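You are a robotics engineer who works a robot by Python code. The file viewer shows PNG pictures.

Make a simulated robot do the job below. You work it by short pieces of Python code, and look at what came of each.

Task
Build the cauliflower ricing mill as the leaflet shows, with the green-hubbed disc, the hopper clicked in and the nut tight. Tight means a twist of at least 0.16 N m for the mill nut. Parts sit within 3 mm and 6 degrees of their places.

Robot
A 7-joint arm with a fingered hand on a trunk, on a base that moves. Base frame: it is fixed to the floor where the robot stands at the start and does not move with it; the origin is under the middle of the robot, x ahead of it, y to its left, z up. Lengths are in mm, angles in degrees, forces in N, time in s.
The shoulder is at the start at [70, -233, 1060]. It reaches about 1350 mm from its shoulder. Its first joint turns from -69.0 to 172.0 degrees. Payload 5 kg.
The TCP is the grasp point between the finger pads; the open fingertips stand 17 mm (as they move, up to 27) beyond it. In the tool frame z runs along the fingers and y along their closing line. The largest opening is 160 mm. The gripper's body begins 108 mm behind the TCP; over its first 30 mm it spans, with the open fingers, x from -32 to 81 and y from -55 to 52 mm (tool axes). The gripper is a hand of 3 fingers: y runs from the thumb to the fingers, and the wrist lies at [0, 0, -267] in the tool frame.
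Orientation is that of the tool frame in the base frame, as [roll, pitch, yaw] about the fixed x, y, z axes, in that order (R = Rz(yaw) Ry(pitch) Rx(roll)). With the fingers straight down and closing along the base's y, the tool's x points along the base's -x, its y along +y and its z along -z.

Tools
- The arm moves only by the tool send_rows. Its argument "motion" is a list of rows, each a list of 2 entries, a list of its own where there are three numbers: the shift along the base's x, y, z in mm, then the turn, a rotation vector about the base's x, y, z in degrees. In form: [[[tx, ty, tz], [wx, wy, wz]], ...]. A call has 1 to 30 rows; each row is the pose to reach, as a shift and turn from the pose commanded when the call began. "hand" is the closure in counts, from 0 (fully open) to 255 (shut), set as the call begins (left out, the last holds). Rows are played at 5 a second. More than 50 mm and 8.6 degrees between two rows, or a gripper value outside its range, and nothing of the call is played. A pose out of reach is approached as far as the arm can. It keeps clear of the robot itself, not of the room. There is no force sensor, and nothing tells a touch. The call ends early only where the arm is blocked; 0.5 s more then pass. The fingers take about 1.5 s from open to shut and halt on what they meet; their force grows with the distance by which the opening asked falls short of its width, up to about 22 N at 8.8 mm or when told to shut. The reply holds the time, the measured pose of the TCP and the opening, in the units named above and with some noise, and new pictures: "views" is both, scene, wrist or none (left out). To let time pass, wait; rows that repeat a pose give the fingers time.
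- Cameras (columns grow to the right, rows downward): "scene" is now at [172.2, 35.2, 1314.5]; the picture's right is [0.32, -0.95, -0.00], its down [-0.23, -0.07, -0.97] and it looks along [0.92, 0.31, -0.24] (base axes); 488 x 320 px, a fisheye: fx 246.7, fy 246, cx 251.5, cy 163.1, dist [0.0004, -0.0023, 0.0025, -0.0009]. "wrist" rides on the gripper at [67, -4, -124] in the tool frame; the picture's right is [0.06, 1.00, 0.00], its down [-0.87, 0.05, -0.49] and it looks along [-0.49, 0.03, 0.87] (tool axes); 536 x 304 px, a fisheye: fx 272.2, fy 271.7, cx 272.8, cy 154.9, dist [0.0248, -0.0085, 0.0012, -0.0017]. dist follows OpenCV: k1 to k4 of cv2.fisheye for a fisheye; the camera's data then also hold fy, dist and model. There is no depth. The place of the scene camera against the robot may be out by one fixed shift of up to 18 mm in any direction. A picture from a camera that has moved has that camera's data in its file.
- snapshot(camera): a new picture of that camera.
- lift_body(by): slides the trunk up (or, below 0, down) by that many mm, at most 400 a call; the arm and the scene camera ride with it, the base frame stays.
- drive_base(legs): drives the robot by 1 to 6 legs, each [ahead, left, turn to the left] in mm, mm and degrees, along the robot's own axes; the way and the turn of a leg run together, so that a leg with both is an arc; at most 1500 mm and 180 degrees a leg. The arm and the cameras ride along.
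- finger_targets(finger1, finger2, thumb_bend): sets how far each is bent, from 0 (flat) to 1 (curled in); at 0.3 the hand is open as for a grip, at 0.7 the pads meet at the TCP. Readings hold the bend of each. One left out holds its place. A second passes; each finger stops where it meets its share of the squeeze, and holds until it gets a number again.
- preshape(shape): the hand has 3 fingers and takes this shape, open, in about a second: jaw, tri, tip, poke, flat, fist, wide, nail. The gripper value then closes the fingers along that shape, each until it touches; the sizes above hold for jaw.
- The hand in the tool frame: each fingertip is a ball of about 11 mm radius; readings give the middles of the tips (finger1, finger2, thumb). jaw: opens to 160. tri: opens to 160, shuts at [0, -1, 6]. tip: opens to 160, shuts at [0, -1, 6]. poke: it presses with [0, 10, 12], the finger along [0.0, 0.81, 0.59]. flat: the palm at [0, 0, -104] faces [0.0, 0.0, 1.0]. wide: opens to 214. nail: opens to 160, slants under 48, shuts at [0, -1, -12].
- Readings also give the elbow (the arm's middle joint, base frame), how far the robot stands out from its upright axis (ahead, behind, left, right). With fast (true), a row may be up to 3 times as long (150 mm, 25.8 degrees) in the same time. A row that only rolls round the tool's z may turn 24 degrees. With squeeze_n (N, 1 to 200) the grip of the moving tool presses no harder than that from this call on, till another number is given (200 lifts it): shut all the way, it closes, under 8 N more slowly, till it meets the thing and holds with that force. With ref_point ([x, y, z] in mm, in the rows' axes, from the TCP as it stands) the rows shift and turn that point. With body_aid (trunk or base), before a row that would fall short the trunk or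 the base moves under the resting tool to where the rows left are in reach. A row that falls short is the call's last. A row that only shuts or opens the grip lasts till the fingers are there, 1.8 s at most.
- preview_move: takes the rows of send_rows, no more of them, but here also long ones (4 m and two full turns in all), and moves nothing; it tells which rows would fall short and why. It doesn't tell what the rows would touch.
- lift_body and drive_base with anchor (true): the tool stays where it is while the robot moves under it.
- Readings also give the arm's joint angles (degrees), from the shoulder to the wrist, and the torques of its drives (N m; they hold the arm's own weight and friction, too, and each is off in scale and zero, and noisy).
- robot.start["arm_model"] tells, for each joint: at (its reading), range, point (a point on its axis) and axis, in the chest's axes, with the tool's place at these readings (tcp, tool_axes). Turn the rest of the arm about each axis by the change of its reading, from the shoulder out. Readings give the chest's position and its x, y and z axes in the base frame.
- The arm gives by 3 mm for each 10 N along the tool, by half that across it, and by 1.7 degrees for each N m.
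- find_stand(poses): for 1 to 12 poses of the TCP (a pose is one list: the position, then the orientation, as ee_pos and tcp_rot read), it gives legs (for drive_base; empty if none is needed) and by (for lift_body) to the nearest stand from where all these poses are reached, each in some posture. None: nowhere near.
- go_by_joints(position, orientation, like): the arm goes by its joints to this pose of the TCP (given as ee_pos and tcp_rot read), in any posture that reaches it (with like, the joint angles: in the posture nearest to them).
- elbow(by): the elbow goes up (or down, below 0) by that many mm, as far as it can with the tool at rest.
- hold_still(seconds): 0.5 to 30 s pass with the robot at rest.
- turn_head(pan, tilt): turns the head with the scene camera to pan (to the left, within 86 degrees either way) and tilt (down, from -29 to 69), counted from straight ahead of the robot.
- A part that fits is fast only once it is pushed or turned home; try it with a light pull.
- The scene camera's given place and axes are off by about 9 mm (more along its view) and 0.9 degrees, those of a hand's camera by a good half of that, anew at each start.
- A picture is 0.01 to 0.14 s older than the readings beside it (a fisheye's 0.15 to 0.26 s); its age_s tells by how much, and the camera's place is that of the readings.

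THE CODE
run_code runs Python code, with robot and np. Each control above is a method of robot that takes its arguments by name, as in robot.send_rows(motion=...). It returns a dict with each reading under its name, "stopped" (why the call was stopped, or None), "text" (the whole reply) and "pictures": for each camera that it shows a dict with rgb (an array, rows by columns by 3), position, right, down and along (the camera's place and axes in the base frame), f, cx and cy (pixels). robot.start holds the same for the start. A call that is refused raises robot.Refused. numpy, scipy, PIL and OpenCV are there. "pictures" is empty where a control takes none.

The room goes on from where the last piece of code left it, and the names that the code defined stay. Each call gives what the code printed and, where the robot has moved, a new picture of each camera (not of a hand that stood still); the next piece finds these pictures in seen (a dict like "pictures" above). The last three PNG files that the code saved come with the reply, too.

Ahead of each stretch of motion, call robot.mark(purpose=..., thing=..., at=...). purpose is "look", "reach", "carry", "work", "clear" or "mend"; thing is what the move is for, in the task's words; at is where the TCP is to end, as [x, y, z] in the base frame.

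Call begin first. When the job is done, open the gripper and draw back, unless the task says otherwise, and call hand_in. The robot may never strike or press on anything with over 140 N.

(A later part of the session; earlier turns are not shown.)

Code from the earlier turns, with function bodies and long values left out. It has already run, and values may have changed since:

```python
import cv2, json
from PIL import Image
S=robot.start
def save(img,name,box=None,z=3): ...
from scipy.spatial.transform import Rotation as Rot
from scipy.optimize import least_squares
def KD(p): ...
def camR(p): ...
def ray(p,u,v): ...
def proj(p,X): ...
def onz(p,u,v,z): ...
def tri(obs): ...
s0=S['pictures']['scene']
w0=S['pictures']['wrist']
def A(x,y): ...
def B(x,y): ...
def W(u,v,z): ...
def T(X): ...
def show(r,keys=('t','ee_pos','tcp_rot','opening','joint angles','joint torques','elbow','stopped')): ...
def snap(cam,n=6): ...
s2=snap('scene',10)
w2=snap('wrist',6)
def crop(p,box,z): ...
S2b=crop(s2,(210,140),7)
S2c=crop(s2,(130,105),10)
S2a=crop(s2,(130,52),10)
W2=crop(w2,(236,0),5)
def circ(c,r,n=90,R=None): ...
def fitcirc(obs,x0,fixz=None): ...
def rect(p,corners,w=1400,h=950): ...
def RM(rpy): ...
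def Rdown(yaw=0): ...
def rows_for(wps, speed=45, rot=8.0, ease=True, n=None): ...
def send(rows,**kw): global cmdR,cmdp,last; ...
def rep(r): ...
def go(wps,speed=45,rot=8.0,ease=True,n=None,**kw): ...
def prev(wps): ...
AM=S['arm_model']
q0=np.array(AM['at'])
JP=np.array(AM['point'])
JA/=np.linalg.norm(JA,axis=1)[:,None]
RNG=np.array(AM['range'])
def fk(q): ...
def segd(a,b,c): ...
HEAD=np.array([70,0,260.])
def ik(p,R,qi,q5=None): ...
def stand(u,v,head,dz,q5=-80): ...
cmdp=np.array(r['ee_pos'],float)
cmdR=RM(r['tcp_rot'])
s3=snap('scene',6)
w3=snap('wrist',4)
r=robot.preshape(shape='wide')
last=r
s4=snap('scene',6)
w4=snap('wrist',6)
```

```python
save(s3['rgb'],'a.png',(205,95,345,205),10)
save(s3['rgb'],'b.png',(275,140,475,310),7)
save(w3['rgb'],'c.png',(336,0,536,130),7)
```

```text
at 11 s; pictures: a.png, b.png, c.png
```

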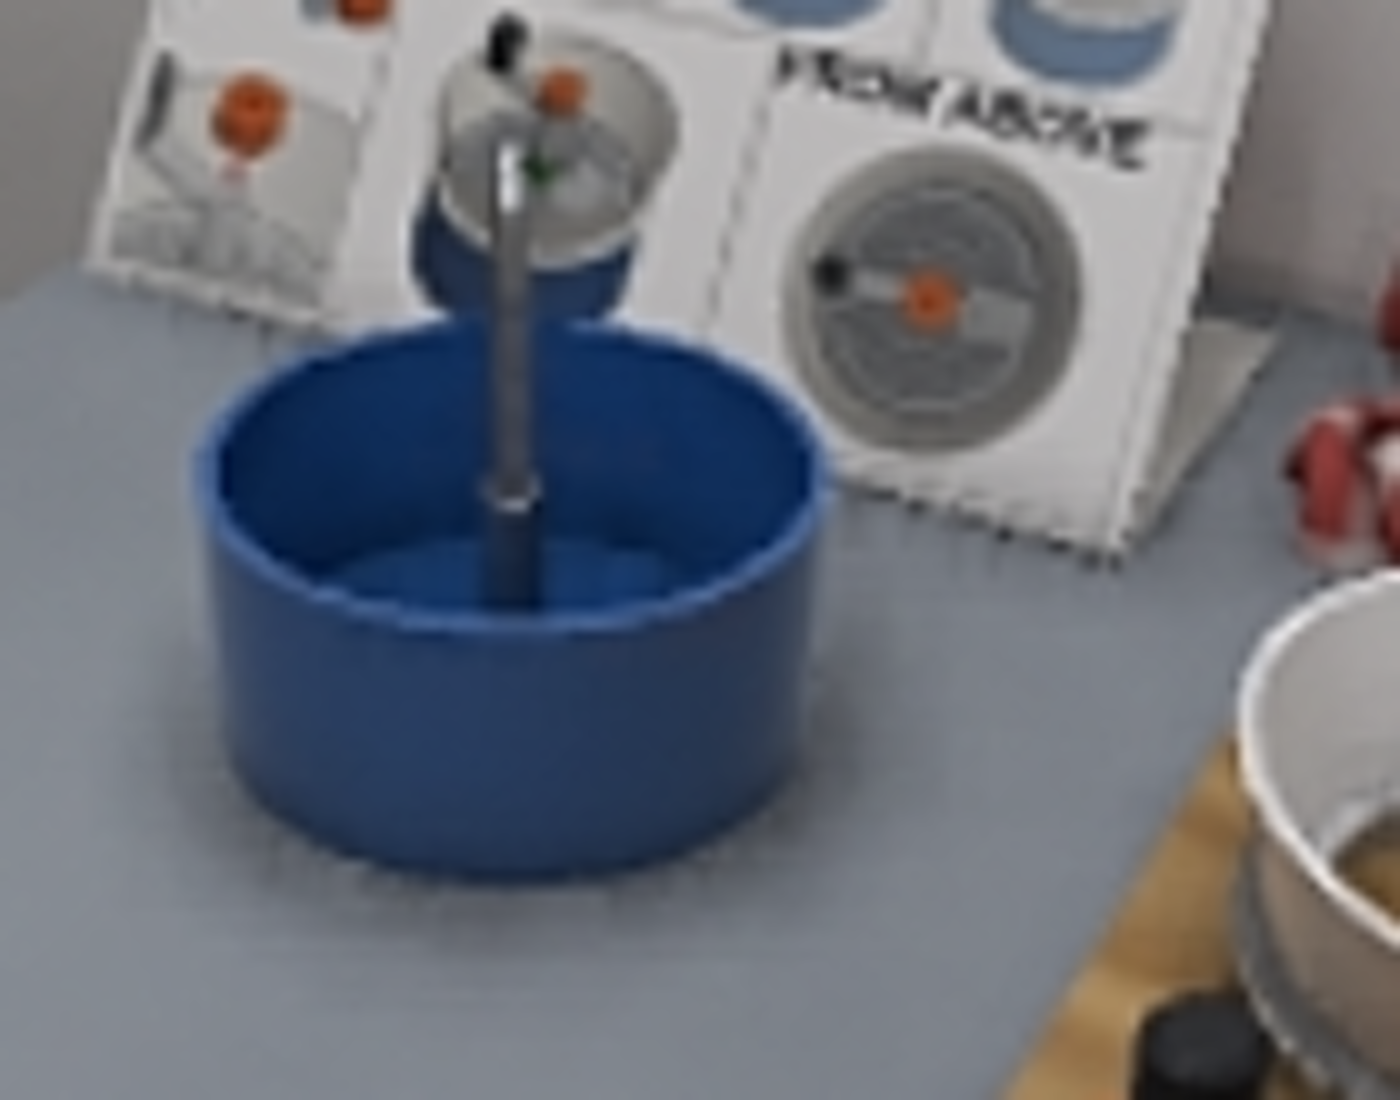

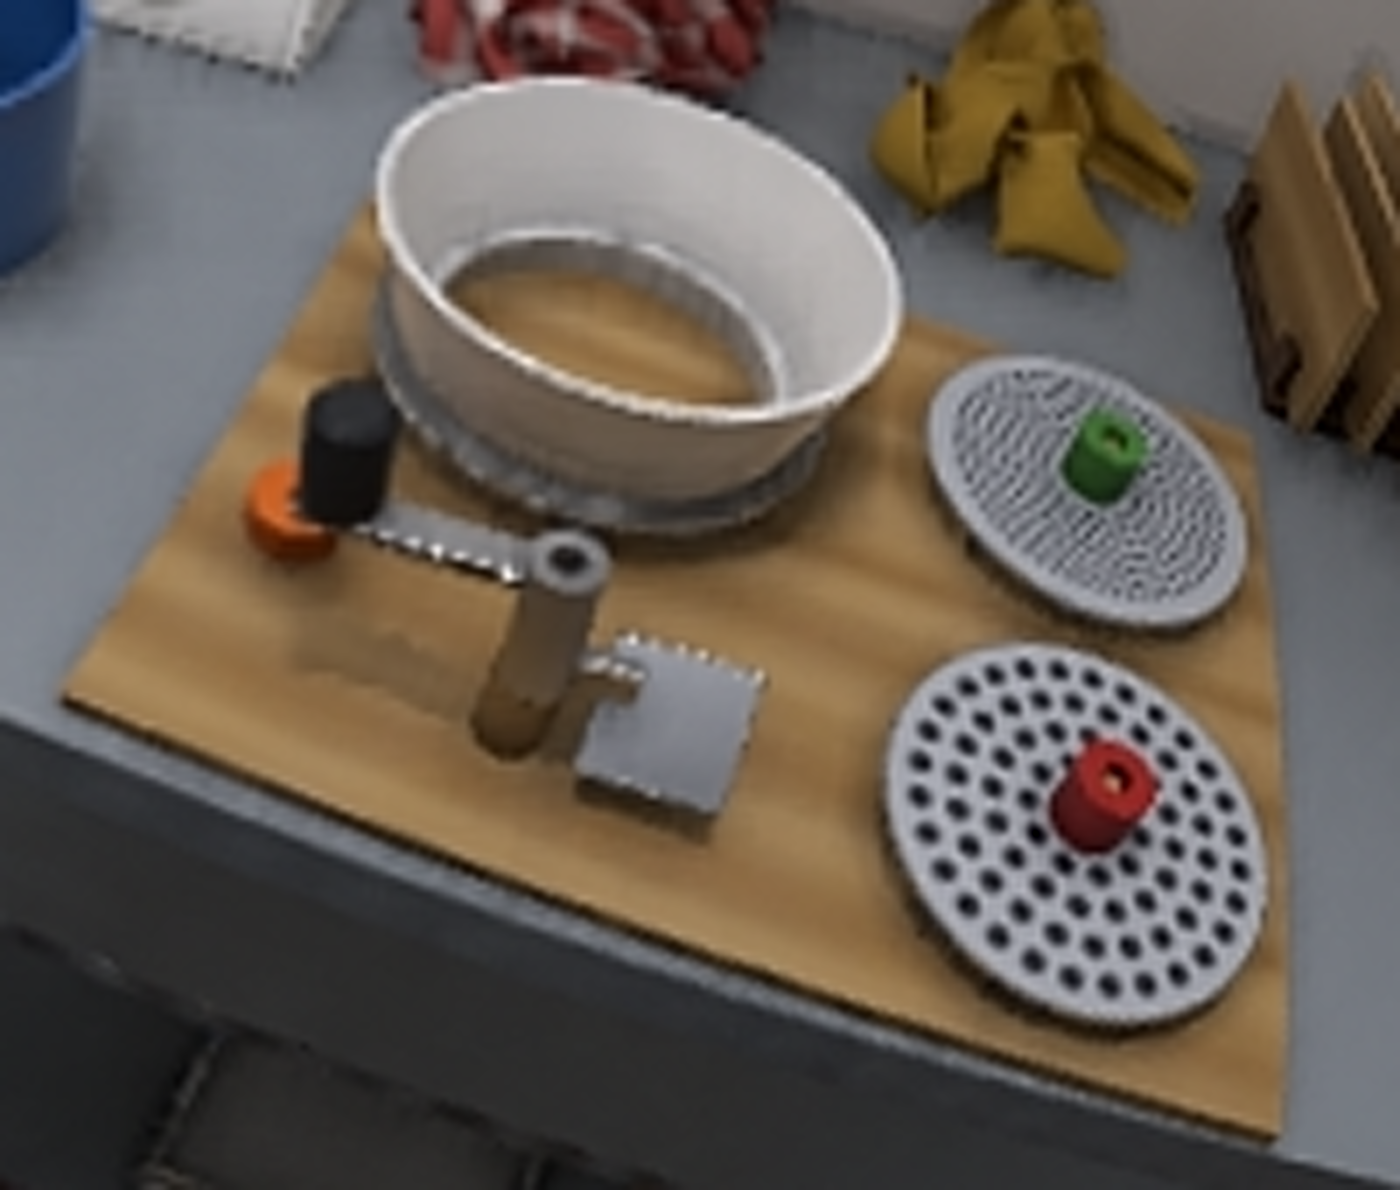

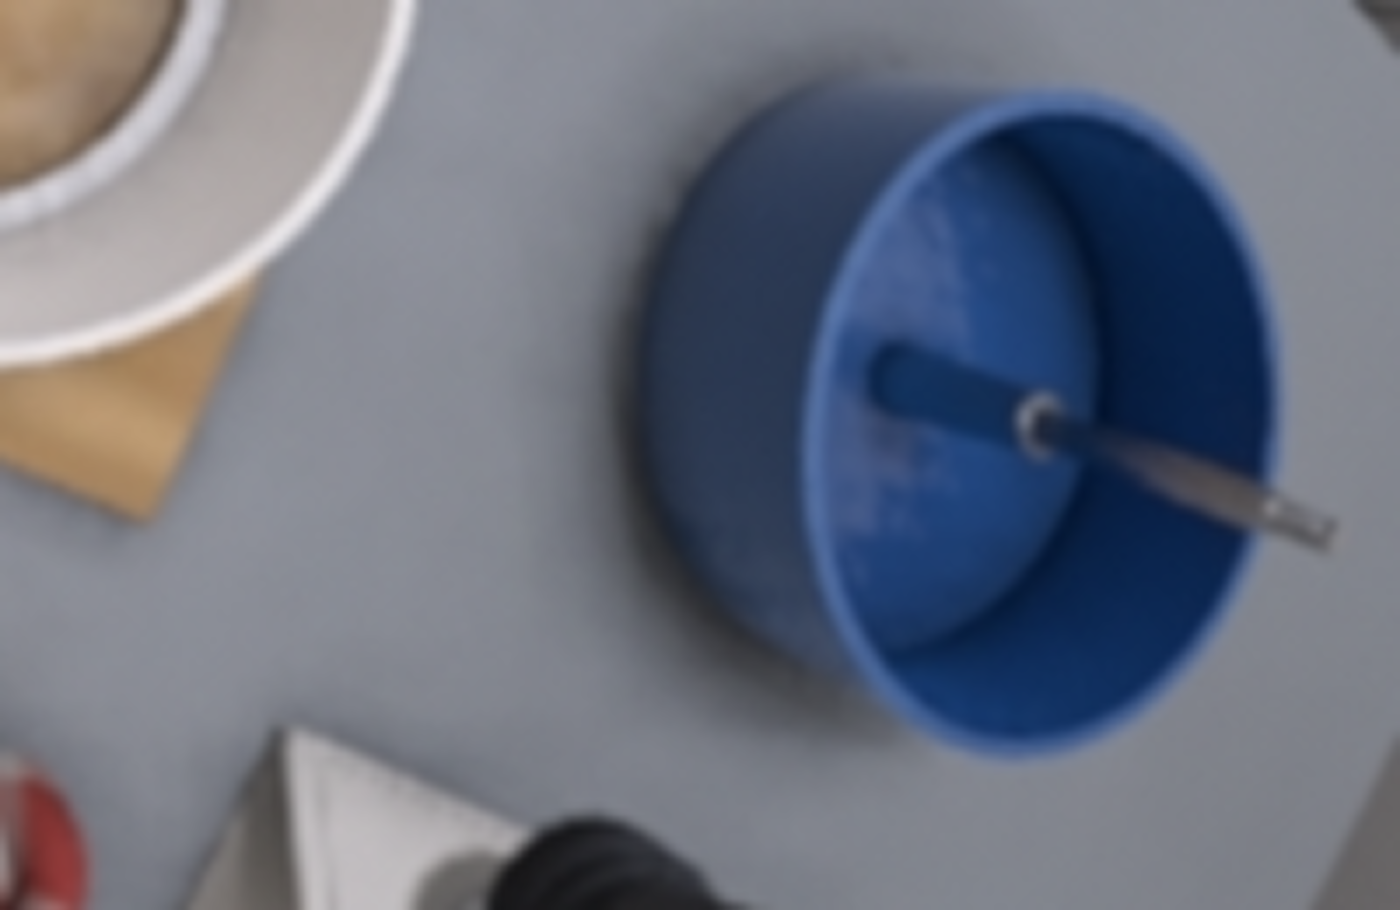

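```python
VIEWS={}
def addview(name,p,cam,standid):
    p['name']=name; p['cam']=cam; p['stand']=standid; VIEWS[name]=p
for n_,p,c,s_ in [('s0',s0,'s',0),('w0',w0,'w',0),('s2',s2,'s',1),('w2',w2,'w',1),('s3',s3,'s',2),('w3',w3,'w',2),('s4',s4,'s',2),('w4',w4,'w',2)]: addview(n_,p,c,s_)
S3a=crop(s3,(205,95),10);S3b=crop(s3,(275,140),7);W3c=crop(w3,(336,0),7);W3=crop(w3,(0,0),2.5);W4=crop(w4,(0,0),3);S3=crop(s3,(0,0),3);S4=crop(s4,(260,20),5)
PAR={}; PRI={}
def par(n,v,sd=None):
    PAR[n]=np.array(v,float).ravel()
    if sd is not None: PRI[n]=(PAR[n].copy(),np.broadcast_to(np.array(sd,float),PAR[n].shape).copy())
par('mw',np.zeros(6),[3,3,4,.35,.35,.35]); par('ms',np.zeros(6),[8,8,10,.6,.6,.6])
for s_ in (0,1): par('st%d'%s_,np.zeros(3),[4,4,.3])
def corr(p,P=None):
    P=P or PAR
    R=camR(p); u_,_,vt=np.linalg.svd(R); R=u_@vt; c=np.array(p['position'],float)
    m=P['m'+p['cam']]; c=c+R@m[:3]; R=R@Rot.from_rotvec(m[3:],degrees=True).as_matrix()
    k='st%d'%p['stand']
    if k in P:
        s=P[k]; Rz=RM([0,0,s[2]]).as_matrix(); o=np.array([0,0,0.]) if p['stand']==0 else np.array([760,275,0.])
        c=Rz@(c-o)+o+[s[0],s[1],0]; R=Rz@R
    k='v_'+p.get('name','')
    if k in P: c=c+P[k][:3]; R=Rot.from_rotvec(P[k][3:],degrees=True).as_matrix()@R
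    q=dict(p); q['position']=c; q['right'],q['down'],q['along']=R.T; return q
def rays(p,uv):
    uv=np.atleast_2d(uv); x=(uv[:,0]-p['cx'])/p['f']; y=(uv[:,1]-p['cy'])/p['fy']; td=np.hypot(x,y); k=p['dist']; t=td.copy()
    for i in range(8): t=td/(1+k[0]*t**2+k[1]*t**4+k[2]*t**6+k[3]*t**8)
    s=np.sin(t)/np.maximum(td,1e-9)
    return np.stack([x*s,y*s,np.cos(t)],1)@camR(p).T
def circres(p,uv,c,r,R=None):
    R=np.eye(3) if R is None else R
    d=rays(p,uv)@R; o=(p['position']-c)@R; X=o+d*(-o[2]/d[:,2])[:,None]; a=np.arctan2(X[:,1],X[:,0])
    f=lambda a: proj(p,c+r*np.stack([np.cos(a),np.sin(a),0*a],1)@R.T)
    for it in range(2):
        q=f(a); t=(f(a+1e-3)-q)/1e-3; a=a+np.clip(((uv-q)*t).sum(1)/(t**2).sum(1),-.3,.3)
    q=f(a); t=f(a+1e-3)-q; t/=np.linalg.norm(t,axis=1)[:,None]
    return (uv-q)[:,0]*t[:,1]-(uv-q)[:,1]*t[:,0]
PTS={}; CIR={}
def ptpos(n,P):
    if ':' in n: g,k=n.split(':'); return W(P[g][0],P[g][1],P[n][0])
    return W(*P[n])
def addpt(n,obs,sd=0.6):
    PTS.setdefault(n,[]); PTS[n]+=[(p['name'],u,v,sd) for p,u,v in obs]
    if n not in PAR:
        X=T(tri([(corr(VIEWS[a]),u,v) for a,u,v,_ in PTS[n]])[0]) if len(PTS[n])>1 else np.array([0,0,900.])
        par(n,[X[2]] if ':' in n else X,200)
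def addcir(n,obs,init=None,sd=0.5):
    if n not in PAR: par(n,init,50)
    CIR[(n,obs[0][0]['name'])]=(np.array([[u,v] for _,u,v in obs]),sd)
EXTRA=[]
def resid(P,verbose=False):
    C={n:corr(p,P) for n,p in VIEWS.items()}; out=[]
    for n,obs in PTS.items():
        X=ptpos(n,P); e=[(proj(C[a],X)[0]-[u,v])/sd for a,u,v,sd in obs]; out+=e
        if verbose: print(n,T(X),' '.join('%s%s'%(o[0],np.round(x*o[3],1)) for o,x in zip(obs,e)))
    for (n,a),(uv,sd) in CIR.items():
        e=circres(C[a],uv,ptpos(n,P),P[n][1]); out.append(e/sd/np.sqrt(max(1,len(e)/12)))
        if verbose: print(n,a,P[n.split(':')[0]],P[n],'n',len(e),'mean %.2f rms %.2f'%(e.mean(),np.sqrt((e**2).mean())))
    for f in EXTRA: out.append(np.atleast_1d(f(P,C)))
    for n,(m,sd) in PRI.items(): out.append((P[n]-m)/sd)
    return np.concatenate(out)
def solve(verbose=True):
    global COV
    for n,p in VIEWS.items():
        if 'v_'+n not in PAR: par('v_'+n,np.zeros(6),[.4,.4,.4,.06,.06,.06] if p['cam']=='w' else [.8,.8,.8,.1,.1,.1])
    names=list(PAR); sz=[len(PAR[n]) for n in names]; ix=np.r_[0,np.cumsum(sz)]
    un=lambda x:{n:x[ix[i]:ix[i+1]] for i,n in enumerate(names)}
    s=least_squares(lambda x:resid(un(x)),np.concatenate([PAR[n] for n in names]),loss='soft_l1',f_scale=1.5,max_nfev=25)
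    PAR.update({n:v.copy() for n,v in un(s.x).items()})
    COV=un(np.sqrt(np.diag(np.linalg.pinv(s.jac.T@s.jac))))
    if verbose: resid(PAR,True)
    print('cost',s.cost)
    for n in ['mw','ms','st0','st1']: print(n,PAR[n],'sd',COV[n])
par('bowl',[1190,925],100);par('hop',[1196,621],100);par('disc',[1220,426],100);par('nut',[1085,715],100);par('crank',[1023,622],100)
addpt('boardBR',[A(930,477),B(600,660),S2b(1282,308),W2(79,147),S3b(1251,440),W4(198,331),W3(347,10)],0.8)
addpt('boardBL',[W2(1128,308),W3c(150,521),W4(944,566)])
addpt('boardFR',[A(808,603),B(778,447),S2b(1416,1036),S3b(1280,1135)],0.8)
addpt('boardFL',[A(408,470),S2b(22,800),S3b(64,695)],0.8)
addpt('leafBR',[W2(1210,420),S2a(1120,1012),S3a(1122,552),W3c(288,728),W4(1020,641)],0.8)
addpt('leafTR',[A(642,135),S2a(1243,76),S3(1018,186),W3(957,686)],0.8)
addpt('leafTL',[A(383,108),S2a(177,90),S3(701,149),W3(1302,705)],0.8)
addpt('leafnut',[S2a(888,781),S3a(930,301),W4(1141,777),W2(1393,563),A(526,305)],0.4)
addpt('red',[A(756,499),B(806,575),S2b(1167,705),S3b(1117,775)])
addpt('disc:top',[A(828,446),B(707,673),S2b(1122,343),S3b(1117,437),W4(314,231)])
addpt('bowl:tip',[A(396,240),S2c(378,178),S3a(508,143),W3c(1328,533),W4(1557,662)],0.8)
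addpt('bowl:sh',[S2c(448,524),S3a(512,490),W3c(1042,425)])
addpt('knob',[A(490,372),S2b(250,470),S3b(348,411)])
addpt('crank:top',[S2b(508,592),S3b(569,561)],0.4); addpt('crank:top',[A(552,415)],1.5)
addpt('nut:top',[W4(1110,61),A(497,436)]); addpt('nut:top',[S3b(298,497)],1)
addcir('hop:rim',[S2b(*q) for q in [(287,215),(330,135),(430,80),(560,64),(700,90),(810,157),(860,245),(825,330),(740,388),(620,410),(480,390),(370,335),(310,270)]],[925,94])
addcir('hop:rim',[W2(*q) for q in [(790,10),(830,100),(920,205),(1050,245),(1160,212),(1240,110),(1265,10)]])
addcir('hop:rim',[W3(*q) for q in [(660,10),(690,68),(750,112),(820,128),(900,112),(960,62),(984,10)]])
addcir('hop:rim',[W4(*q) for q in [(522,310),(560,180),(660,83),(800,49),(940,83),(1040,180),(1080,310),(1042,445),(940,540),(800,573),(660,539),(560,445)]])
addcir('hop:rim',[S3b(*q) for q in [(382,195),(420,112),(550,80),(700,110),(830,190),(897,300),(850,387),(730,416),(580,385),(440,297)]])
addcir('bowl:rim',[S2c(*q) for q in [(133,565),(180,475),(300,390),(480,335),(620,342),(720,385),(765,455),(735,545),(620,630),(460,680),(300,684),(180,645)]],[937,83])
addcir('bowl:rim',[S3a(*q) for q in [(207,470),(260,392),(380,335),(620,328),(740,372),(822,470),(780,550),(650,612),(510,626),(370,610),(250,550)]])
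addcir('bowl:rim',[W3c(*q) for q in [(812,450),(835,290),(920,160),(1060,100),(1190,165),(1262,300),(1275,400),(1230,620),(1130,720),(1020,750),(900,700),(835,590)]])
addcir('bowl:rim',[W4(*q) for q in [(1440,378),(1490,367),(1540,390),(1563,450),(1548,530),(1330,480),(1298,550),(1291,610)]])
solve()
```

```text
boardBR [1292.98  325.75  862.94] s0[ 0.7 -0.3] w0[-1.4  0.9] s2[-0.6 -0. ] w2[-0.3 -0.5] s3[-0.7 -0.5] w4[ 0.4 -0.6] w3[0.  0.2]
boardBL [1302.07  724.58  866.68] w2[0.1 0. ] w3[-0.3 -0. ] w4[ 0.1 -0. ]
boardFR [959.96 334.67 867.68] s0[-0.4  0.4] w0[ 0.1 -0.1] s2[ 0.2 -0.4] s3[0. 0.]
boardFL [970.56 732.58 865.61] s0[-0.6  0. ] s2[0.3 0. ] s3[-0.1 -0.1]
leafBR [1339.11  785.7   862.8 ] w2[ 0.1 -0.3] s2[-0.3 -0. ] s3[-0.1  0.1] w3[-0.1  0. ] w4[-0.2  0.2]
leafTR [1489.26  783.61 1123.89] s0[-0.1  0. ] s2[-0.  -0.4] s3[-0.2  0. ] w3[-0.1 -0.1]
leafTL [1496.51 1202.01 1122.45] s0[-0.2 -0.4] s2[ 0.3 -0. ] s3[-0.4 -0.4] w3[-0.3 -0.2]
leafnut [1372.73  869.85  916.1 ] s2[0.2 0.1] s3[ 0.1 -0. ] w4[0.1 0. ] w2[0.  0.1] s0[-0.3  0.1]
red [1046.8   419.38  898.41] s0[0.3 0.6] w0[0.3 0.1] s2[ 0.1 -0.3] s3[-0.   0.1]
disc:top [1212.96  415.36  896.41] s0[0.2 0.2] w0[-0.   0.2] s2[ 0.2 -0.2] s3[-0.6  0.1] w4[-0.  -0.1]
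bowl:tip [1174.62  914.32 1031.74] s0[ 0.  -1.8] s2[ 0.6 -0.1] s3[0.7 0.3] w3[-0.5  0.5] w4[0.1 0. ]
bowl:sh [1174.62  914.32  931.38] s2[0.4 0.3] s3[ 0.3 -0.1] w3[0.1 0.4]
knob [1025.12  680.74  958.69] s0[0.2 0.2] s2[-0.3  0.2] s3[ 0.3 -0.3]
crank:top [1017.76  610.78  939.21] s2[0.1 0.1] s3[-0.1 -0.1] s0[-0.3 -0.4]
nut:top [1062.79  694.46  882.64] w4[0.1 0. ] s0[0.1 0. ] s3[0.4 0.3]
hop:rim s2 [1190.24  615.94] [934.23  94.84] n 13 mean 0.17 rms 0.36
hop:rim w2 [1190.24  615.94] [934.23  94.84] n 7 mean 0.04 rms 0.35
hop:rim w3 [1190.24  615.94] [934.23  94.84] n 7 mean -0.26 rms 0.53
hop:rim w4 [1190.24  615.94] [934.23  94.84] n 12 mean -0.00 rms 0.30
hop:rim s3 [1190.24  615.94] [934.23  94.84] n 10 mean 0.11 rms 0.40
bowl:rim s2 [1174.62  914.32] [941.23  82.64] n 12 mean -0.22 rms 0.36
bowl:rim s3 [1174.62  914.32] [941.23  82.64] n 11 mean 0.12 rms 0.19
bowl:rim w3 [1174.62  914.32] [941.23  82.64] n 12 mean -0.21 rms 0.69
bowl:rim w4 [1174.62  914.32] [941.23  82.64] n 8 mean 0.19 rms 0.47
cost 45.811602501666954
mw [ 1.82  0.26 -2.5   0.3  -0.06  0.16] sd [3.18 2.79 3.85 0.16 0.2  0.18]
ms [15.83  5.07 -7.32  0.23 -0.67 -0.17] sd [4.29 3.54 4.   0.17 0.27 0.2 ]
st0 [-0.28 -1.54 -0.07] sd [2.71 3.39 0.17]
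st1 [ 0.92  0.75 -0.04] sd [1.49 1.79 0.13]
at 11 s; pictures: none, as the robot has not moved
```

```python
def toolpose(p):
    # tool pose from the nominal wrist camera pose
    Rt=camR(p)@WR.T; return p['position']-Rt@WP,Rt
Rt0=RM(S['tcp_rot']).as_matrix(); WR=Rt0.T@camR(w0); WP=Rt0.T@(w0['position']-np.array(S['ee_pos']))
Rt4=RM(last['tcp_rot']).as_matrix(); print(WP,Rt4.T@(w4['position']-np.array(last['ee_pos']))); print(WR, Rt4.T@camR(w4))
def ball(p,c,r,n=40):
    d=c-p['position']; d/=np.linalg.norm(d); a=np.cross(d,[0,0,1.]); a/=np.linalg.norm(a); b=np.cross(d,a)
    return circ(c,r,n,np.array([a,b,d]).T)
def over(p,curves,name,box=None,z=4,gamma=1.0,raw=False):
    q=p if raw else corr(p); box=box or (0,0,p['rgb'].shape[1],p['rgb'].shape[0])
    im=cv2.resize(p['rgb'][box[1]:box[3],box[0]:box[2]],None,fx=z,fy=z,interpolation=cv2.INTER_CUBIC)
    if gamma!=1: im=(255*(im/255.)**gamma).astype(np.uint8)
    cols=[(255,0,0),(0,255,0),(255,255,0),(255,0,255),(0,255,255),(255,128,0)]
    for i,X in enumerate(curves):
        uv=(proj(q,X)-box[:2]+.5)*z-.5
        for a in uv: cv2.circle(im,(int(round(a[0])),int(round(a[1]))),1 if len(uv)>3 else 3,cols[i%6],-1)
    Image.fromarray(im).save(name); return im
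def tipsW(r): return np.array(r['ee_pos'])+np.array(r['fingertips'])@RM(r['tcp_rot']).as_matrix().T
tp=tipsW(last)
over(w4,[ball(corr(w4),t,11) for t in tp],'a.png',(0,100,536,304),3,0.5)
over(w0,[ball(corr(w0),t,11) for t in tipsW(S)],'b.png',(0,90,536,304),3,0.5)
h=PAR['hop']
over(s4,[ball(corr(s4),t,11) for t in tp]+[circ(W(*h,867),70),circ(W(*h,877),86),circ(W(*h,880),62)],'c.png',(310,90,450,230),9,0.7)
```

```text
[  66.12   -6.62 -123.87] [  66.63   -6.6  -125.97]
[[ 0.06 -0.87 -0.49]
 [ 1.    0.05  0.03]
 [-0.   -0.49  0.87]] [[ 0.07 -0.87 -0.49]
 [ 1.    0.06  0.03]
 [-0.   -0.49  0.87]]
at 11 s; pictures: a.png, b.png, c.png
```

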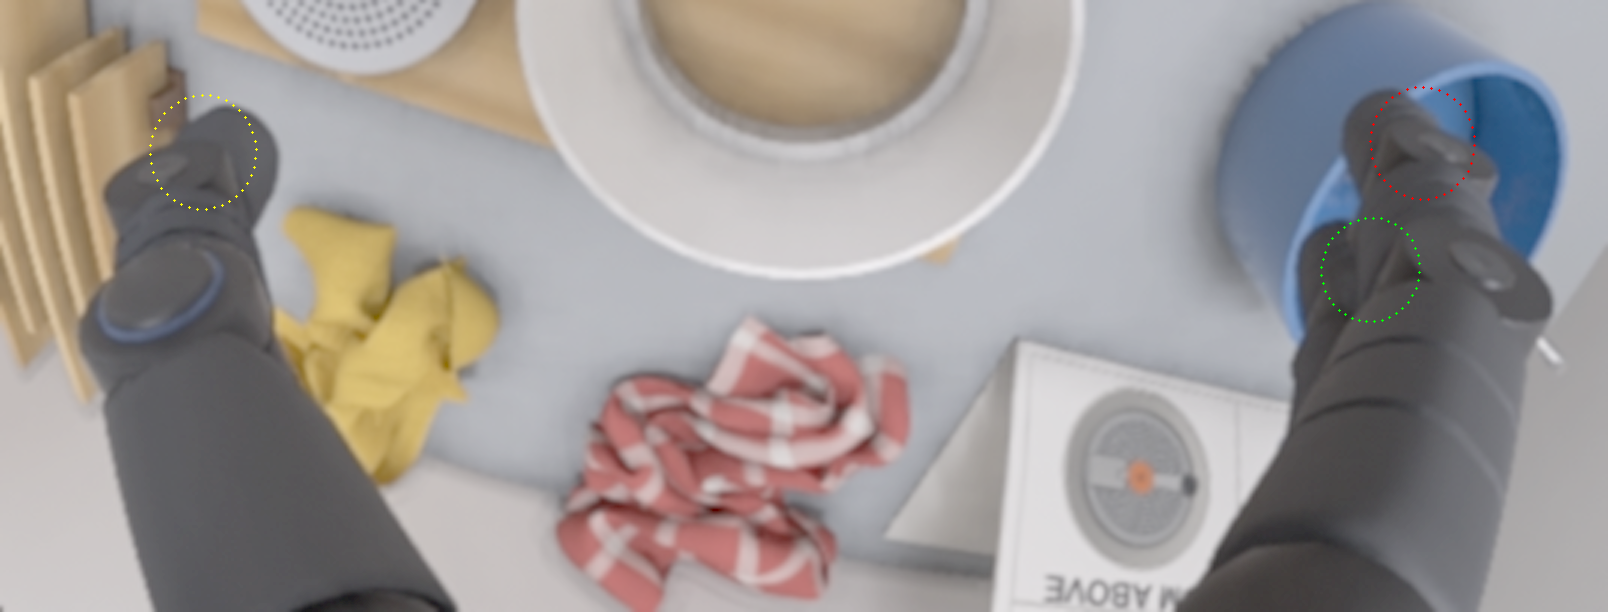

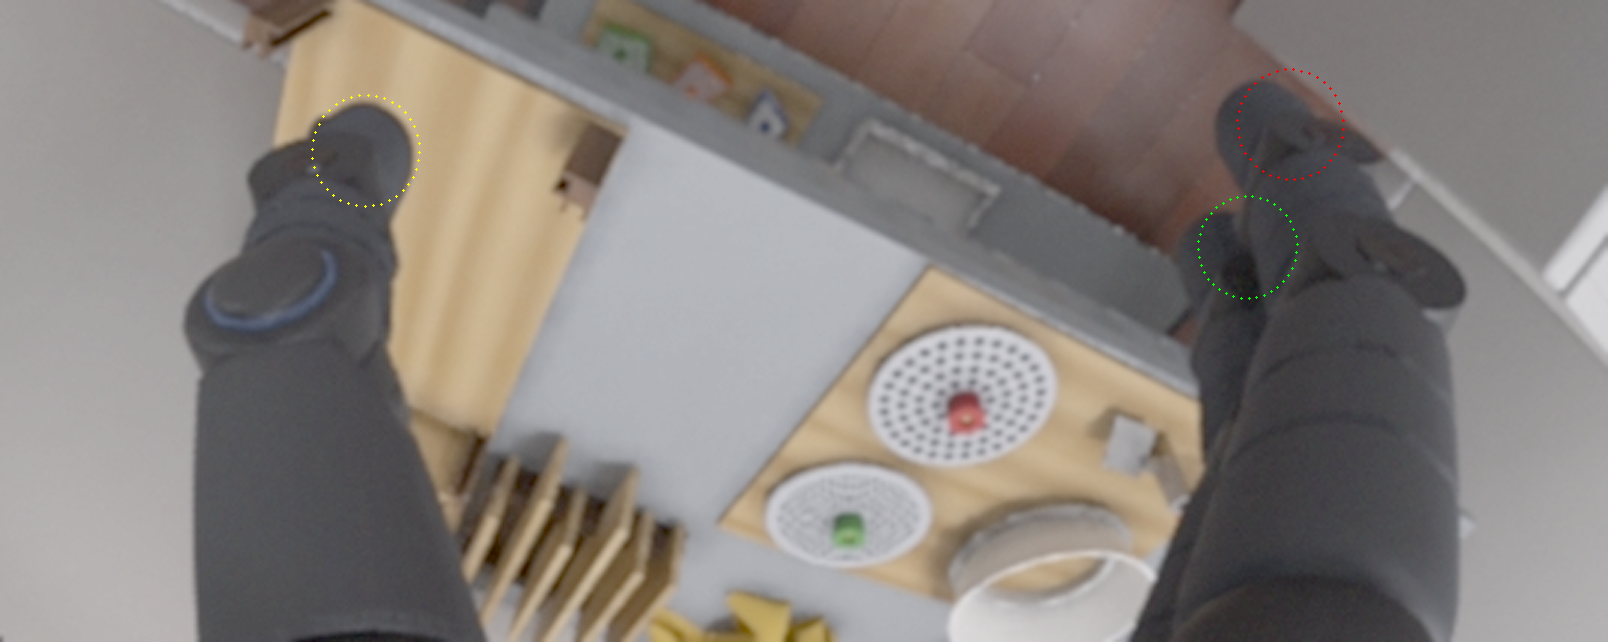

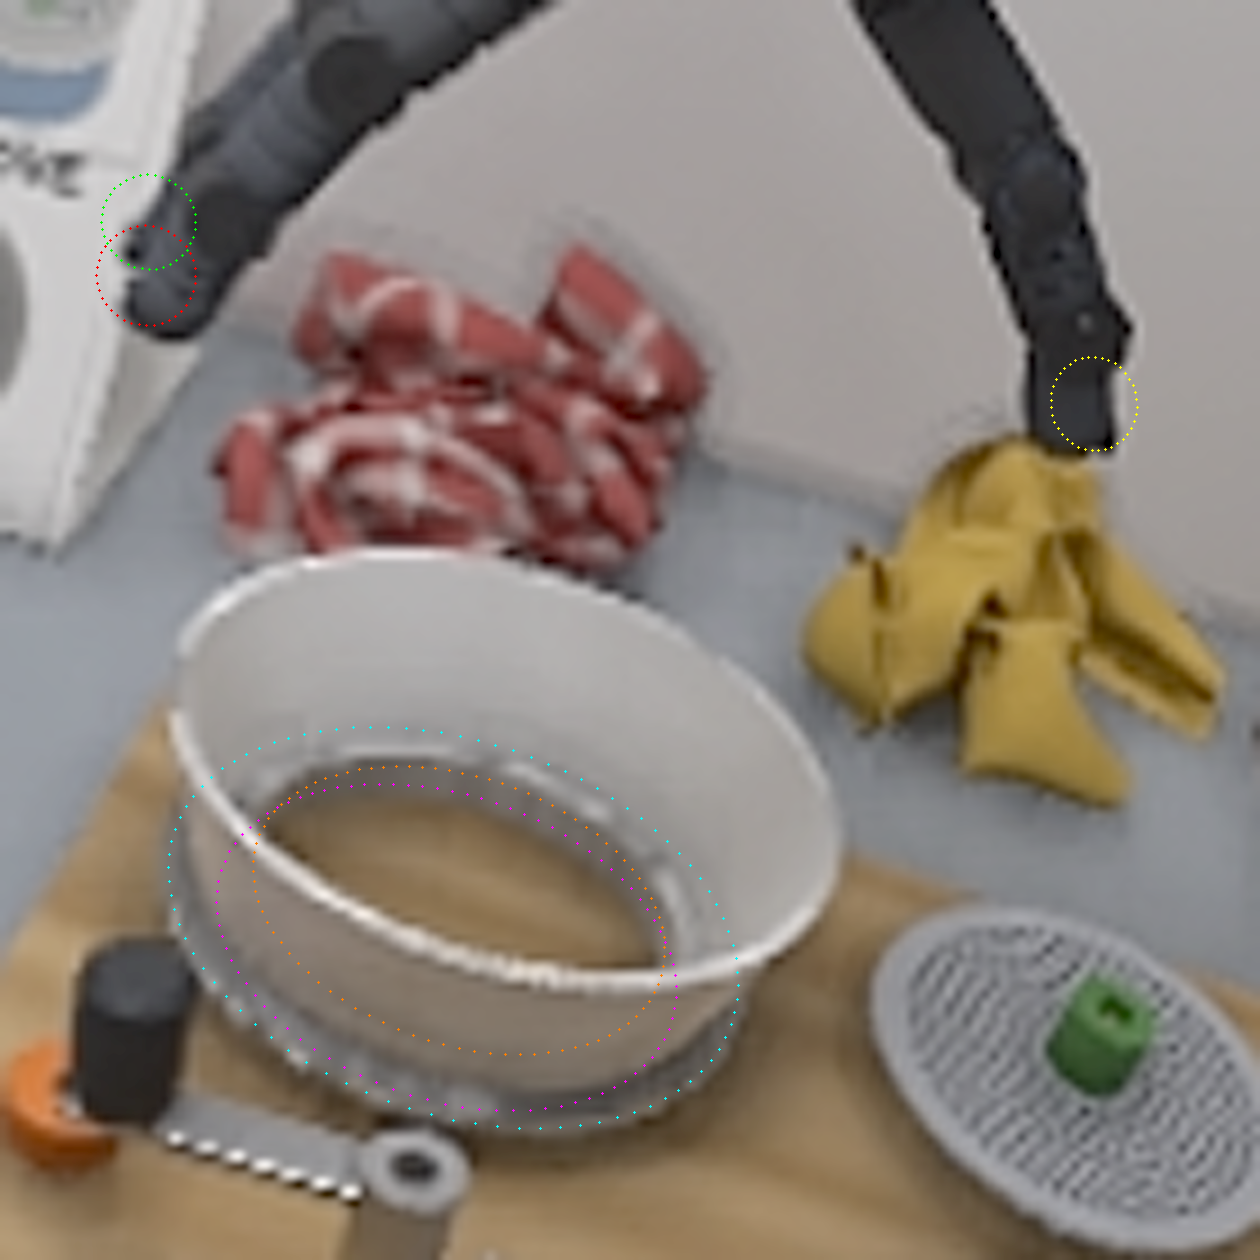

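```python
def sync():
    global cmdp,cmdR
    cmdp=np.array(last['ee_pos'],float); cmdR=RM(last['tcp_rot'])
sync()
h=PAR['hop']
robot.mark(purpose='reach',thing='hopper',at=list(map(float,W(*h,921))))
r=go([(W(h[0],h[1],955),Rdown(15))],speed=35)
def both(tag,n=5):
    s=snap('scene',n); w=snap('wrist',n); addview('w'+tag,w,'w',2); s['name']='s'+tag; s['cam']='s'; s['stand']=2
    for p in (s,w): p['rd']={k:last[k] for k in ('ee_pos','tcp_rot','fingertips')}
    Rt=RM(last['tcp_rot']).as_matrix(); print('cam in tool',Rt.T@(w['position']-np.array(last['ee_pos'])),(Rot.from_matrix((Rt@WR).T@camR(w))).as_rotvec(degrees=True),'scene',T(s['position']),s['along'])
    return s,w
s5,w5=both('5')
over(w5,[ball(corr(w5),t,11) for t in tipsW(last)]+[circ(W(*h,PAR['hop:rim'][0]),PAR['hop:rim'][1])],'a.png',None,3,0.7)
over(s5,[ball(corr(s5),t,11) for t in tipsW(last)],'b.png',(290,90,450,230),8,0.7)
```

```text
t 12.0 T [1189.24  616.86  957.1 ] err [-0.99  0.92  2.1 ] rot [179.9, 0.3, 169.3] rerr [ 0.18 -0.26  0.3 ] open 213.1 stopped None
   q [140.3, 29.9, -125.1, 117.3, -64.4, 34.2, 81.4] tau [36.28, -8.83, 13.02, -11.3, 0.01, -0.3, -0.11] tips [[14.9, 119.1, -12.1], [-14.6, 120.0, -11.2], [0.4, -118.9, -15.0]]
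cam in tool [  66.03   -6.17 -123.66] [ 0.01 -0.09 -0.06] scene [ 675.36  647.6  1270.1 ] [ 0.81  0.06 -0.58]
at 12 s; pictures: scene, wrist, a.png, b.png
```

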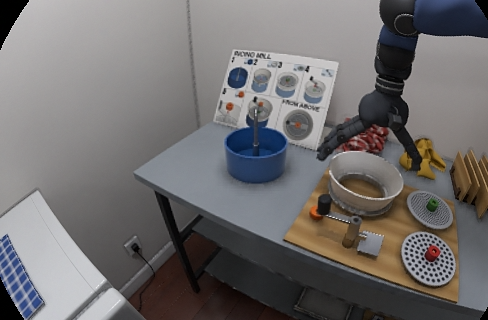

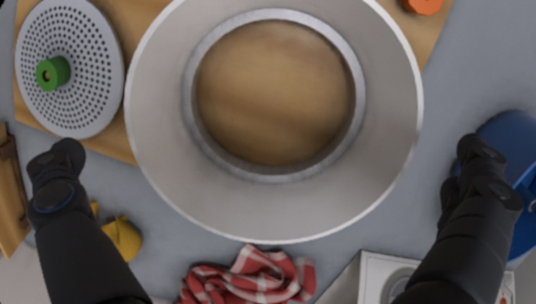

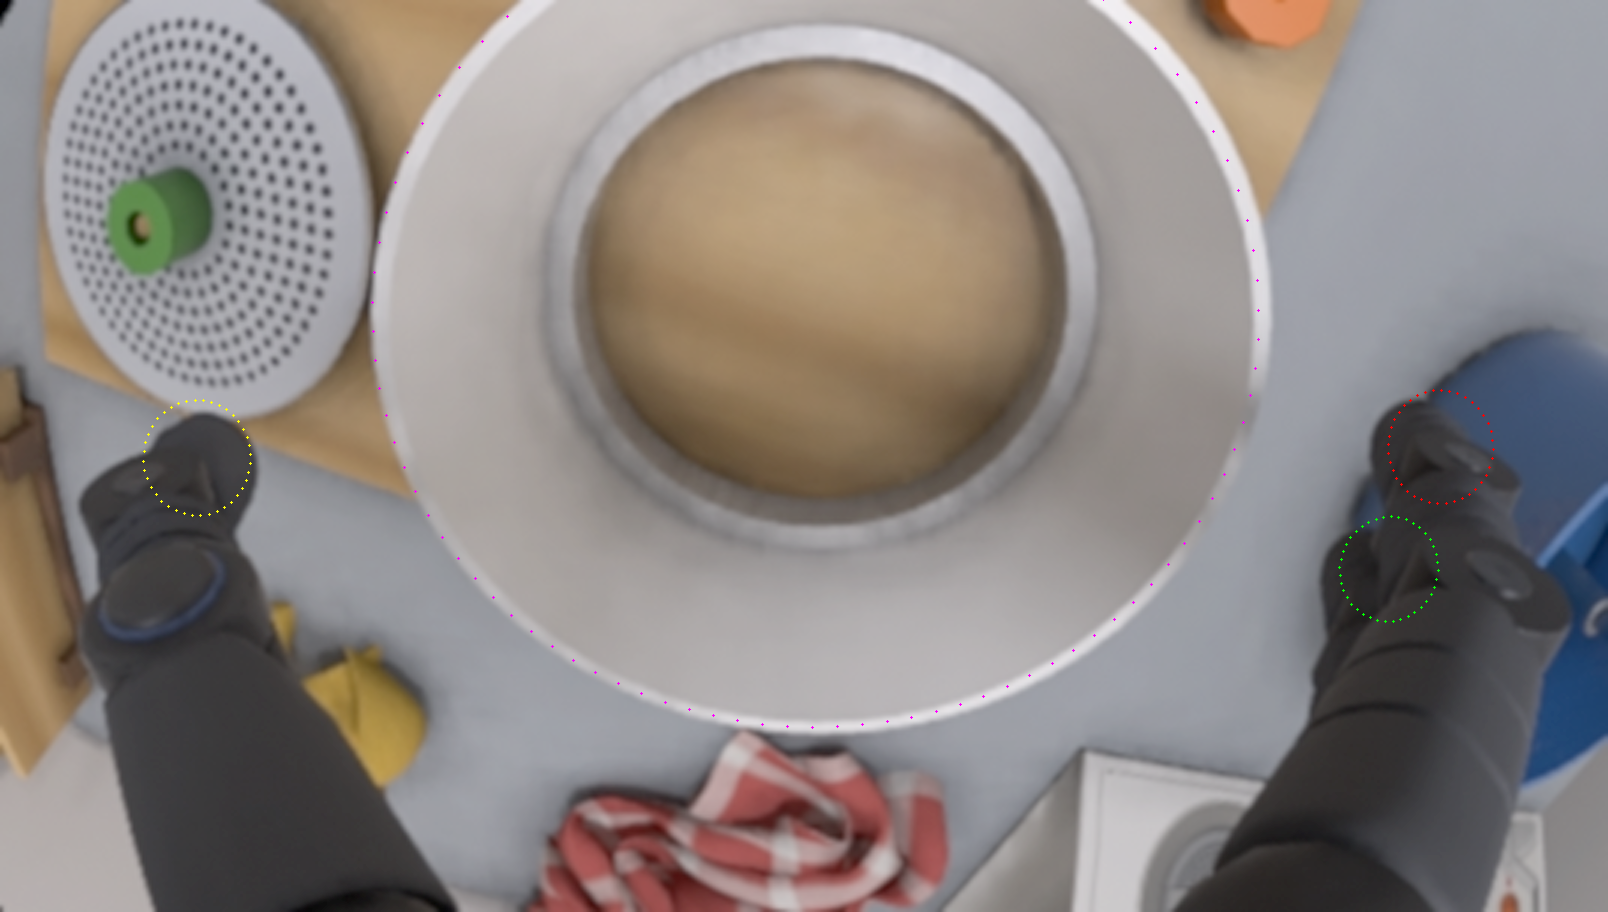

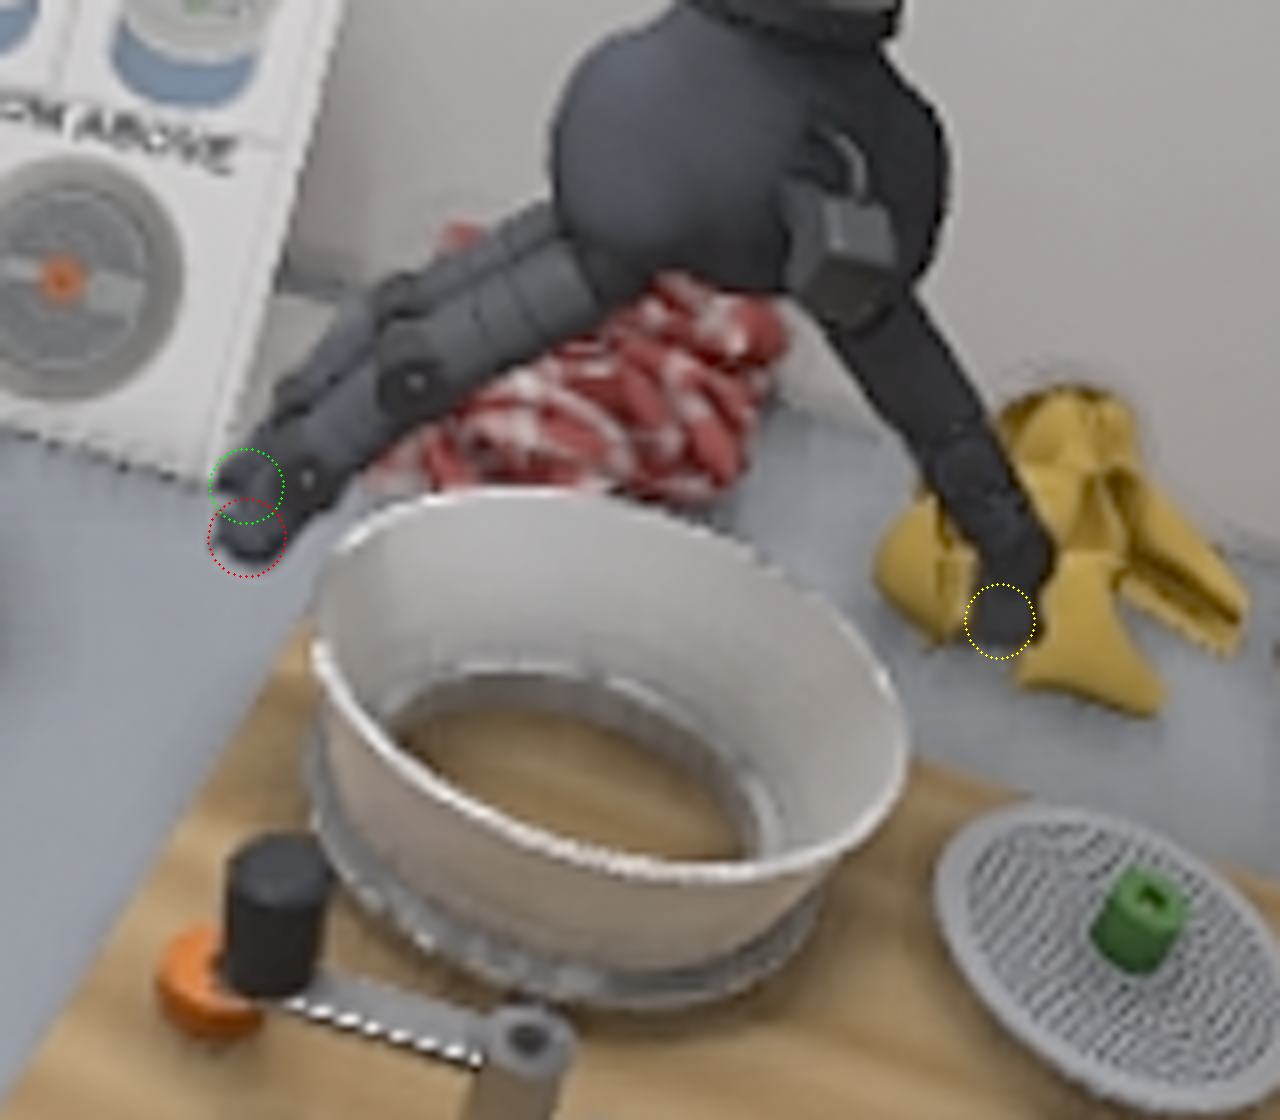

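```python
x=robot.snapshot(camera='wrist'); print(x['text'],[k for k in x]); print({k:v for k,v in x['pictures']['wrist'].items() if k!='rgb'})
from scipy.ndimage import map_coordinates, gaussian_filter1d
def chan(p,kind):
    im=p['rgb'].astype(float)
    if kind=='g': return im.mean(2)
    if kind=='br': return im[...,2]-im[...,0]
    if kind=='green': return im[...,1]-(im[...,0]+im[...,2])/2
    if kind=='r': return im[...,0]
    if kind=='b': return im[...,2]
def edges(p,c,r,pol,kind='g',win=3,n=72,thr=3,R=None,sel=None,q=None):
    # pol=+1: channel rises going outward
    q=q or corr(p); I=chan(p,kind); a=proj(q,circ(c,r,n,R)); b=proj(q,circ(c,r*1.01,n,R)); t=np.roll(a,-1,0)-np.roll(a,1,0)
    nn=np.stack([t[:,1],-t[:,0]],1); nn/=np.linalg.norm(nn,axis=1)[:,None]; nn*=np.sign(((b-a)*nn).sum(1))[:,None]; tt=np.stack([-nn[:,1],nn[:,0]],1)
    s=np.arange(-win-1.5,win+1.51,0.1); out=[]
    for i in range(n):
        if not(3<a[i,0]<I.shape[1]-4 and 3<a[i,1]<I.shape[0]-4): continue
        if sel is not None and not sel(a[i],i*360/n): continue
        pr=np.mean([map_coordinates(I,(a[i]+k*tt[i]+s[:,None]*nn[i])[:,::-1].T,order=1,mode='nearest') for k in (-1,0,1)],0)
        g=gaussian_filter1d(pr,7,order=1)*10*pol; m=np.abs(s)<=win; j=np.argmax(np.where(m,g,-1e9))
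        if g[j]>thr and abs(s[j])<win-.15: out.append((p,*(a[i]+s[j]*nn[i])))
    return out
W5=crop(w5,(0,0),3)
addpt('disc:top',[W5(139,228)]); addpt('leafBR',[W5(1084,750)],0.8)
addcir('hop:rim',[W5(*q) for q in [(380,310),(405,160),(500,35),(1130,20),(1230,160),(1262,310),(1200,525),(1030,678),(820,727),(620,684),(430,515)]])
addcir('hop:led',[W5(*q) for q in [(573,290),(640,125),(820,58),(1000,125),(1068,290),(1000,455),(820,526),(645,455)]],[880,62])
addcir('hop:led',[W4(*q) for q in [(637,285),(685,172),(803,127),(920,172),(970,285),(920,397),(803,443),(685,397)]])
addcir('hop:led',[S3b(*q) for q in [(450,272),(540,237),(620,245),(700,283),(760,350)]],sd=0.8)
solve(False)
for it in range(1):
    h=PAR['hop']; z,rr=PAR['hop:rim']
    for p in (w2,w3,w4,w5):
        e=edges(p,W(*h,z),rr+1.5,-1,win=2,thr=6)
        if len(e)>5: addcir('hop:ro',e,[z,rr+1.5],sd=0.3)
        e=edges(p,W(*h,z),rr-1.5,+1,win=2,thr=5)
        if len(e)>5: addcir('hop:ri',e,[z,rr-1.5],sd=0.3)
    for p in (w3,w4,w5):
        e=edges(p,W(*h,PAR['hop:led'][0]),PAR['hop:led'][1],+1,'b',win=2.5,thr=5)
        if len(e)>5: addcir('hop:led',e,sd=0.3)
solve()
```

```text
taken ['stopped', 'text', 'taken', 'pictures']
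{'position': array([1272.6,   39.2, 1080.4]), 'right': array([0.13, 0.99, 0.  ]), 'down': array([ 0.86, -0.11,  0.5 ]), 'along': array([ 0.49, -0.06, -0.87]), 'f': 272.2, 'cx': 272.8, 'cy': 154.9, 'fy': 271.7, 'dist': array([ 0.02, -0.01,  0.  , -0.  ]), 'model': 'fisheye', 'age_s': 0.179}
cost 62.88052515810368
mw [ 1.92  0.21 -2.79  0.25 -0.02  0.22] sd [3.2  2.78 3.89 0.14 0.18 0.18]
ms [14.55  4.84 -7.43  0.26 -0.64 -0.08] sd [4.22 3.49 4.01 0.16 0.27 0.19]
st0 [-1.36 -1.19 -0.07] sd [2.52 3.34 0.16]
st1 [ 0.72  0.99 -0.04] sd [1.48 1.73 0.13]
boardBR [1292.9   326.71  862.38] s0[ 0.7 -0.3] w0[-1.4  0.8] s2[-0.7 -0. ] w2[-0.4 -0.4] s3[-0.8 -0.5] w4[ 0.3 -0.5] w3[0.1 0. ]
boardBL [1302.32  726.    866.68] w2[0.  0.1] w3[-0.1 -0.1] w4[0.1 0. ]
boardFR [959.29 335.88 867.36] s0[-0.4  0.4] w0[ 0.1 -0.1] s2[ 0.2 -0.4] s3[-0.   0.1]
boardFL [970.08 733.98 866.2 ] s0[-0.5  0. ] s2[0.3 0. ] s3[-0.1 -0.1]
leafBR [1339.72  787.03  862.13] w2[-0.3 -0.1] s2[-0.2  0.2] s3[-0.2  0.3] w3[-0.2 -0.1] w4[-0.5 -0. ] w5[0.6 0.5]
leafTR [1489.96  784.45 1124.38] s0[-0.  0.] s2[-0.  -0.4] s3[-0.3 -0. ] w3[-0.1 -0.1]
leafTL [1497.33 1203.28 1123.71] s0[-0.2 -0.4] s2[ 0.3 -0.1] s3[-0.4 -0.4] w3[-0.3 -0.3]
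leafnut [1372.72  870.99  916.83] s2[0.2 0.1] s3[ 0.  -0.1] w4[ 0. -0.] w2[0.1 0.1] s0[-0.3  0.1]
red [1046.21  420.58  898.34] s0[0.3 0.6] w0[0.3 0.1] s2[ 0.1 -0.3] s3[-0.   0.1]
disc:top [1212.47  416.63  895.89] s0[0.1 0.3] w0[0. 0.] s2[ 0.1 -0.1] s3[-0.8  0.2] w4[ 0.1 -0.2] w5[-0.3  0.2]
bowl:tip [1174.87  915.81 1032.23] s0[ 0.1 -1.7] s2[ 0.6 -0.1] s3[0.6 0.3] w3[-0.4  0.5] w4[-0.1  0.1]
bowl:sh [1174.87  915.81  931.7 ] s2[0.5 0.3] s3[ 0.2 -0.1] w3[0.1 0.3]
knob [1024.41  681.92  959.35] s0[0.2 0.1] s2[-0.3  0.2] s3[ 0.2 -0.3]
crank:top [1016.7   612.05  940.12] s2[0.1 0.1] s3[-0.1 -0.1] s0[-0.4 -0.5]
nut:top [1062.59  695.93  882.91] w4[0.1 0. ] s0[0.1 0. ] s3[0.3 0.3]
hop:rim s2 [1189.84  617.02] [934.52  94.79] n 13 mean 0.14 rms 0.35
hop:rim w2 [1189.84  617.02] [934.52  94.79] n 7 mean -0.07 rms 0.36
hop:rim w3 [1189.84  617.02] [934.52  94.79] n 7 mean -0.62 rms 0.77
hop:rim w4 [1189.84  617.02] [934.52  94.79] n 12 mean -0.02 rms 0.29
hop:rim s3 [1189.84  617.02] [934.52  94.79] n 10 mean 0.09 rms 0.41
bowl:rim s2 [1174.87  915.81] [941.69  82.79] n 12 mean -0.22 rms 0.35
bowl:rim s3 [1174.87  915.81] [941.69  82.79] n 11 mean 0.12 rms 0.20
bowl:rim w3 [1174.87  915.81] [941.69  82.79] n 12 mean -0.22 rms 0.72
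bowl:rim w4 [1174.87  915.81] [941.69  82.79] n 8 mean 0.17 rms 0.48
hop:rim w5 [1189.84  617.02] [934.52  94.79] n 11 mean 0.03 rms 0.75
hop:led w5 [1189.84  617.02] [880.7   65.81] n 72 mean -0.06 rms 0.14
hop:led w4 [1189.84  617.02] [880.7   65.81] n 72 mean 0.06 rms 0.16
hop:led s3 [1189.84  617.02] [880.7   65.81] n 5 mean 0.04 rms 0.37
hop:ro w2 [1189.84  617.02] [934.8   96.54] n 32 mean -0.28 rms 0.30
hop:ri w2 [1189.84  617.02] [935.2   91.85] n 26 mean 0.28 rms 0.32
hop:ro w3 [1189.84  617.02] [934.8   96.54] n 31 mean -0.11 rms 0.14
hop:ri w3 [1189.84  617.02] [935.2   91.85] n 31 mean 0.13 rms 0.15
hop:ro w4 [1189.84  617.02] [934.8   96.54] n 72 mean 0.06 rms 0.17
hop:ri w4 [1189.84  617.02] [935.2   91.85] n 67 mean -0.05 rms 0.16
hop:ro w5 [1189.84  617.02] [934.8   96.54] n 52 mean 0.09 rms 0.22
hop:ri w5 [1189.84  617.02] [935.2   91.85] n 49 mean -0.11 rms 0.21
hop:led w3 [1189.84  617.02] [880.7   65.81] n 29 mean 0.04 rms 0.08
cost 88.88487645303245
mw [ 1.92  0.18 -2.76  0.24 -0.01  0.23] sd [3.2  2.77 3.86 0.1  0.14 0.17]
ms [14.91  4.76 -7.47  0.27 -0.66 -0.08] sd [4.18 3.46 3.98 0.16 0.26 0.18]
st0 [-1.28 -0.94 -0.07] sd [2.34 3.31 0.16]
st1 [ 0.65  1.49 -0.04] sd [1.42 1.65 0.13]
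at 12 s; pictures: none, as the robot has not moved
```

```python
r=go([(cmdp+W(0.5,0,-35.5),None)],speed=20)
r=send([[[0,0,0],[0,0,0]]],hand=255)
s6,w6=both('6'); del VIEWS['w6']
over(w6,[ball(corr(w6),t,11) for t in tipsW(last)]+[circ(W(*h,PAR['hop:ro'][0]),PAR['hop:ro'][1])],'a.png',None,3,0.7)
over(s6,[ball(corr(s6),t,11) for t in tipsW(last)],'b.png',(290,90,450,230),8,0.7)
print([T(t) for t in tipsW(last)])
```

```text
t 12.9 T [1191.4   617.24  918.9 ] err [ 0.66  1.3  -0.6 ] rot [179.9, 0.4, 169.3] rerr [ 0.2  -0.36  0.3 ] open 213.1 stopped None
   q [137.3, 30.2, -125.2, 118.7, -63.4, 30.5, 82.7] tau [38.44, -8.22, 13.34, -10.44, 0.06, -0.39, -0.08] tips [[14.9, 119.1, -12.1], [-14.6, 120.0, -11.2], [0.4, -118.9, -15.0]]
t 14.2 T [1190.5   617.03  919.5 ] err [-0.24  1.08  0.  ] rot [179.8, 0.4, 169.4] rerr [ 0.3  -0.33  0.4 ] open 193.4 stopped None
   q [137.3, 30.3, -125.2, 118.7, -63.4, 30.5, 82.6] tau [36.53, -9.16, 12.87, -10.21, 0.43, -0.11, -0.11] tips [[15.9, 108.6, -4.4], [-14.8, 106.9, -4.2], [0.4, -106.5, -4.1]]
cam in tool [  66.69   -6.   -125.49] [ 0.12 -0.07 -0.09] scene [ 675.31  647.24 1270.1 ] [ 0.81  0.06 -0.58]
[array([1146.3 ,  717.48,  924.17]), array([1176.35,  724.  ,  924.18]), array([1218.37,  514.22,  923.23])]
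at 14 s; pictures: scene, wrist, a.png, b.png
```

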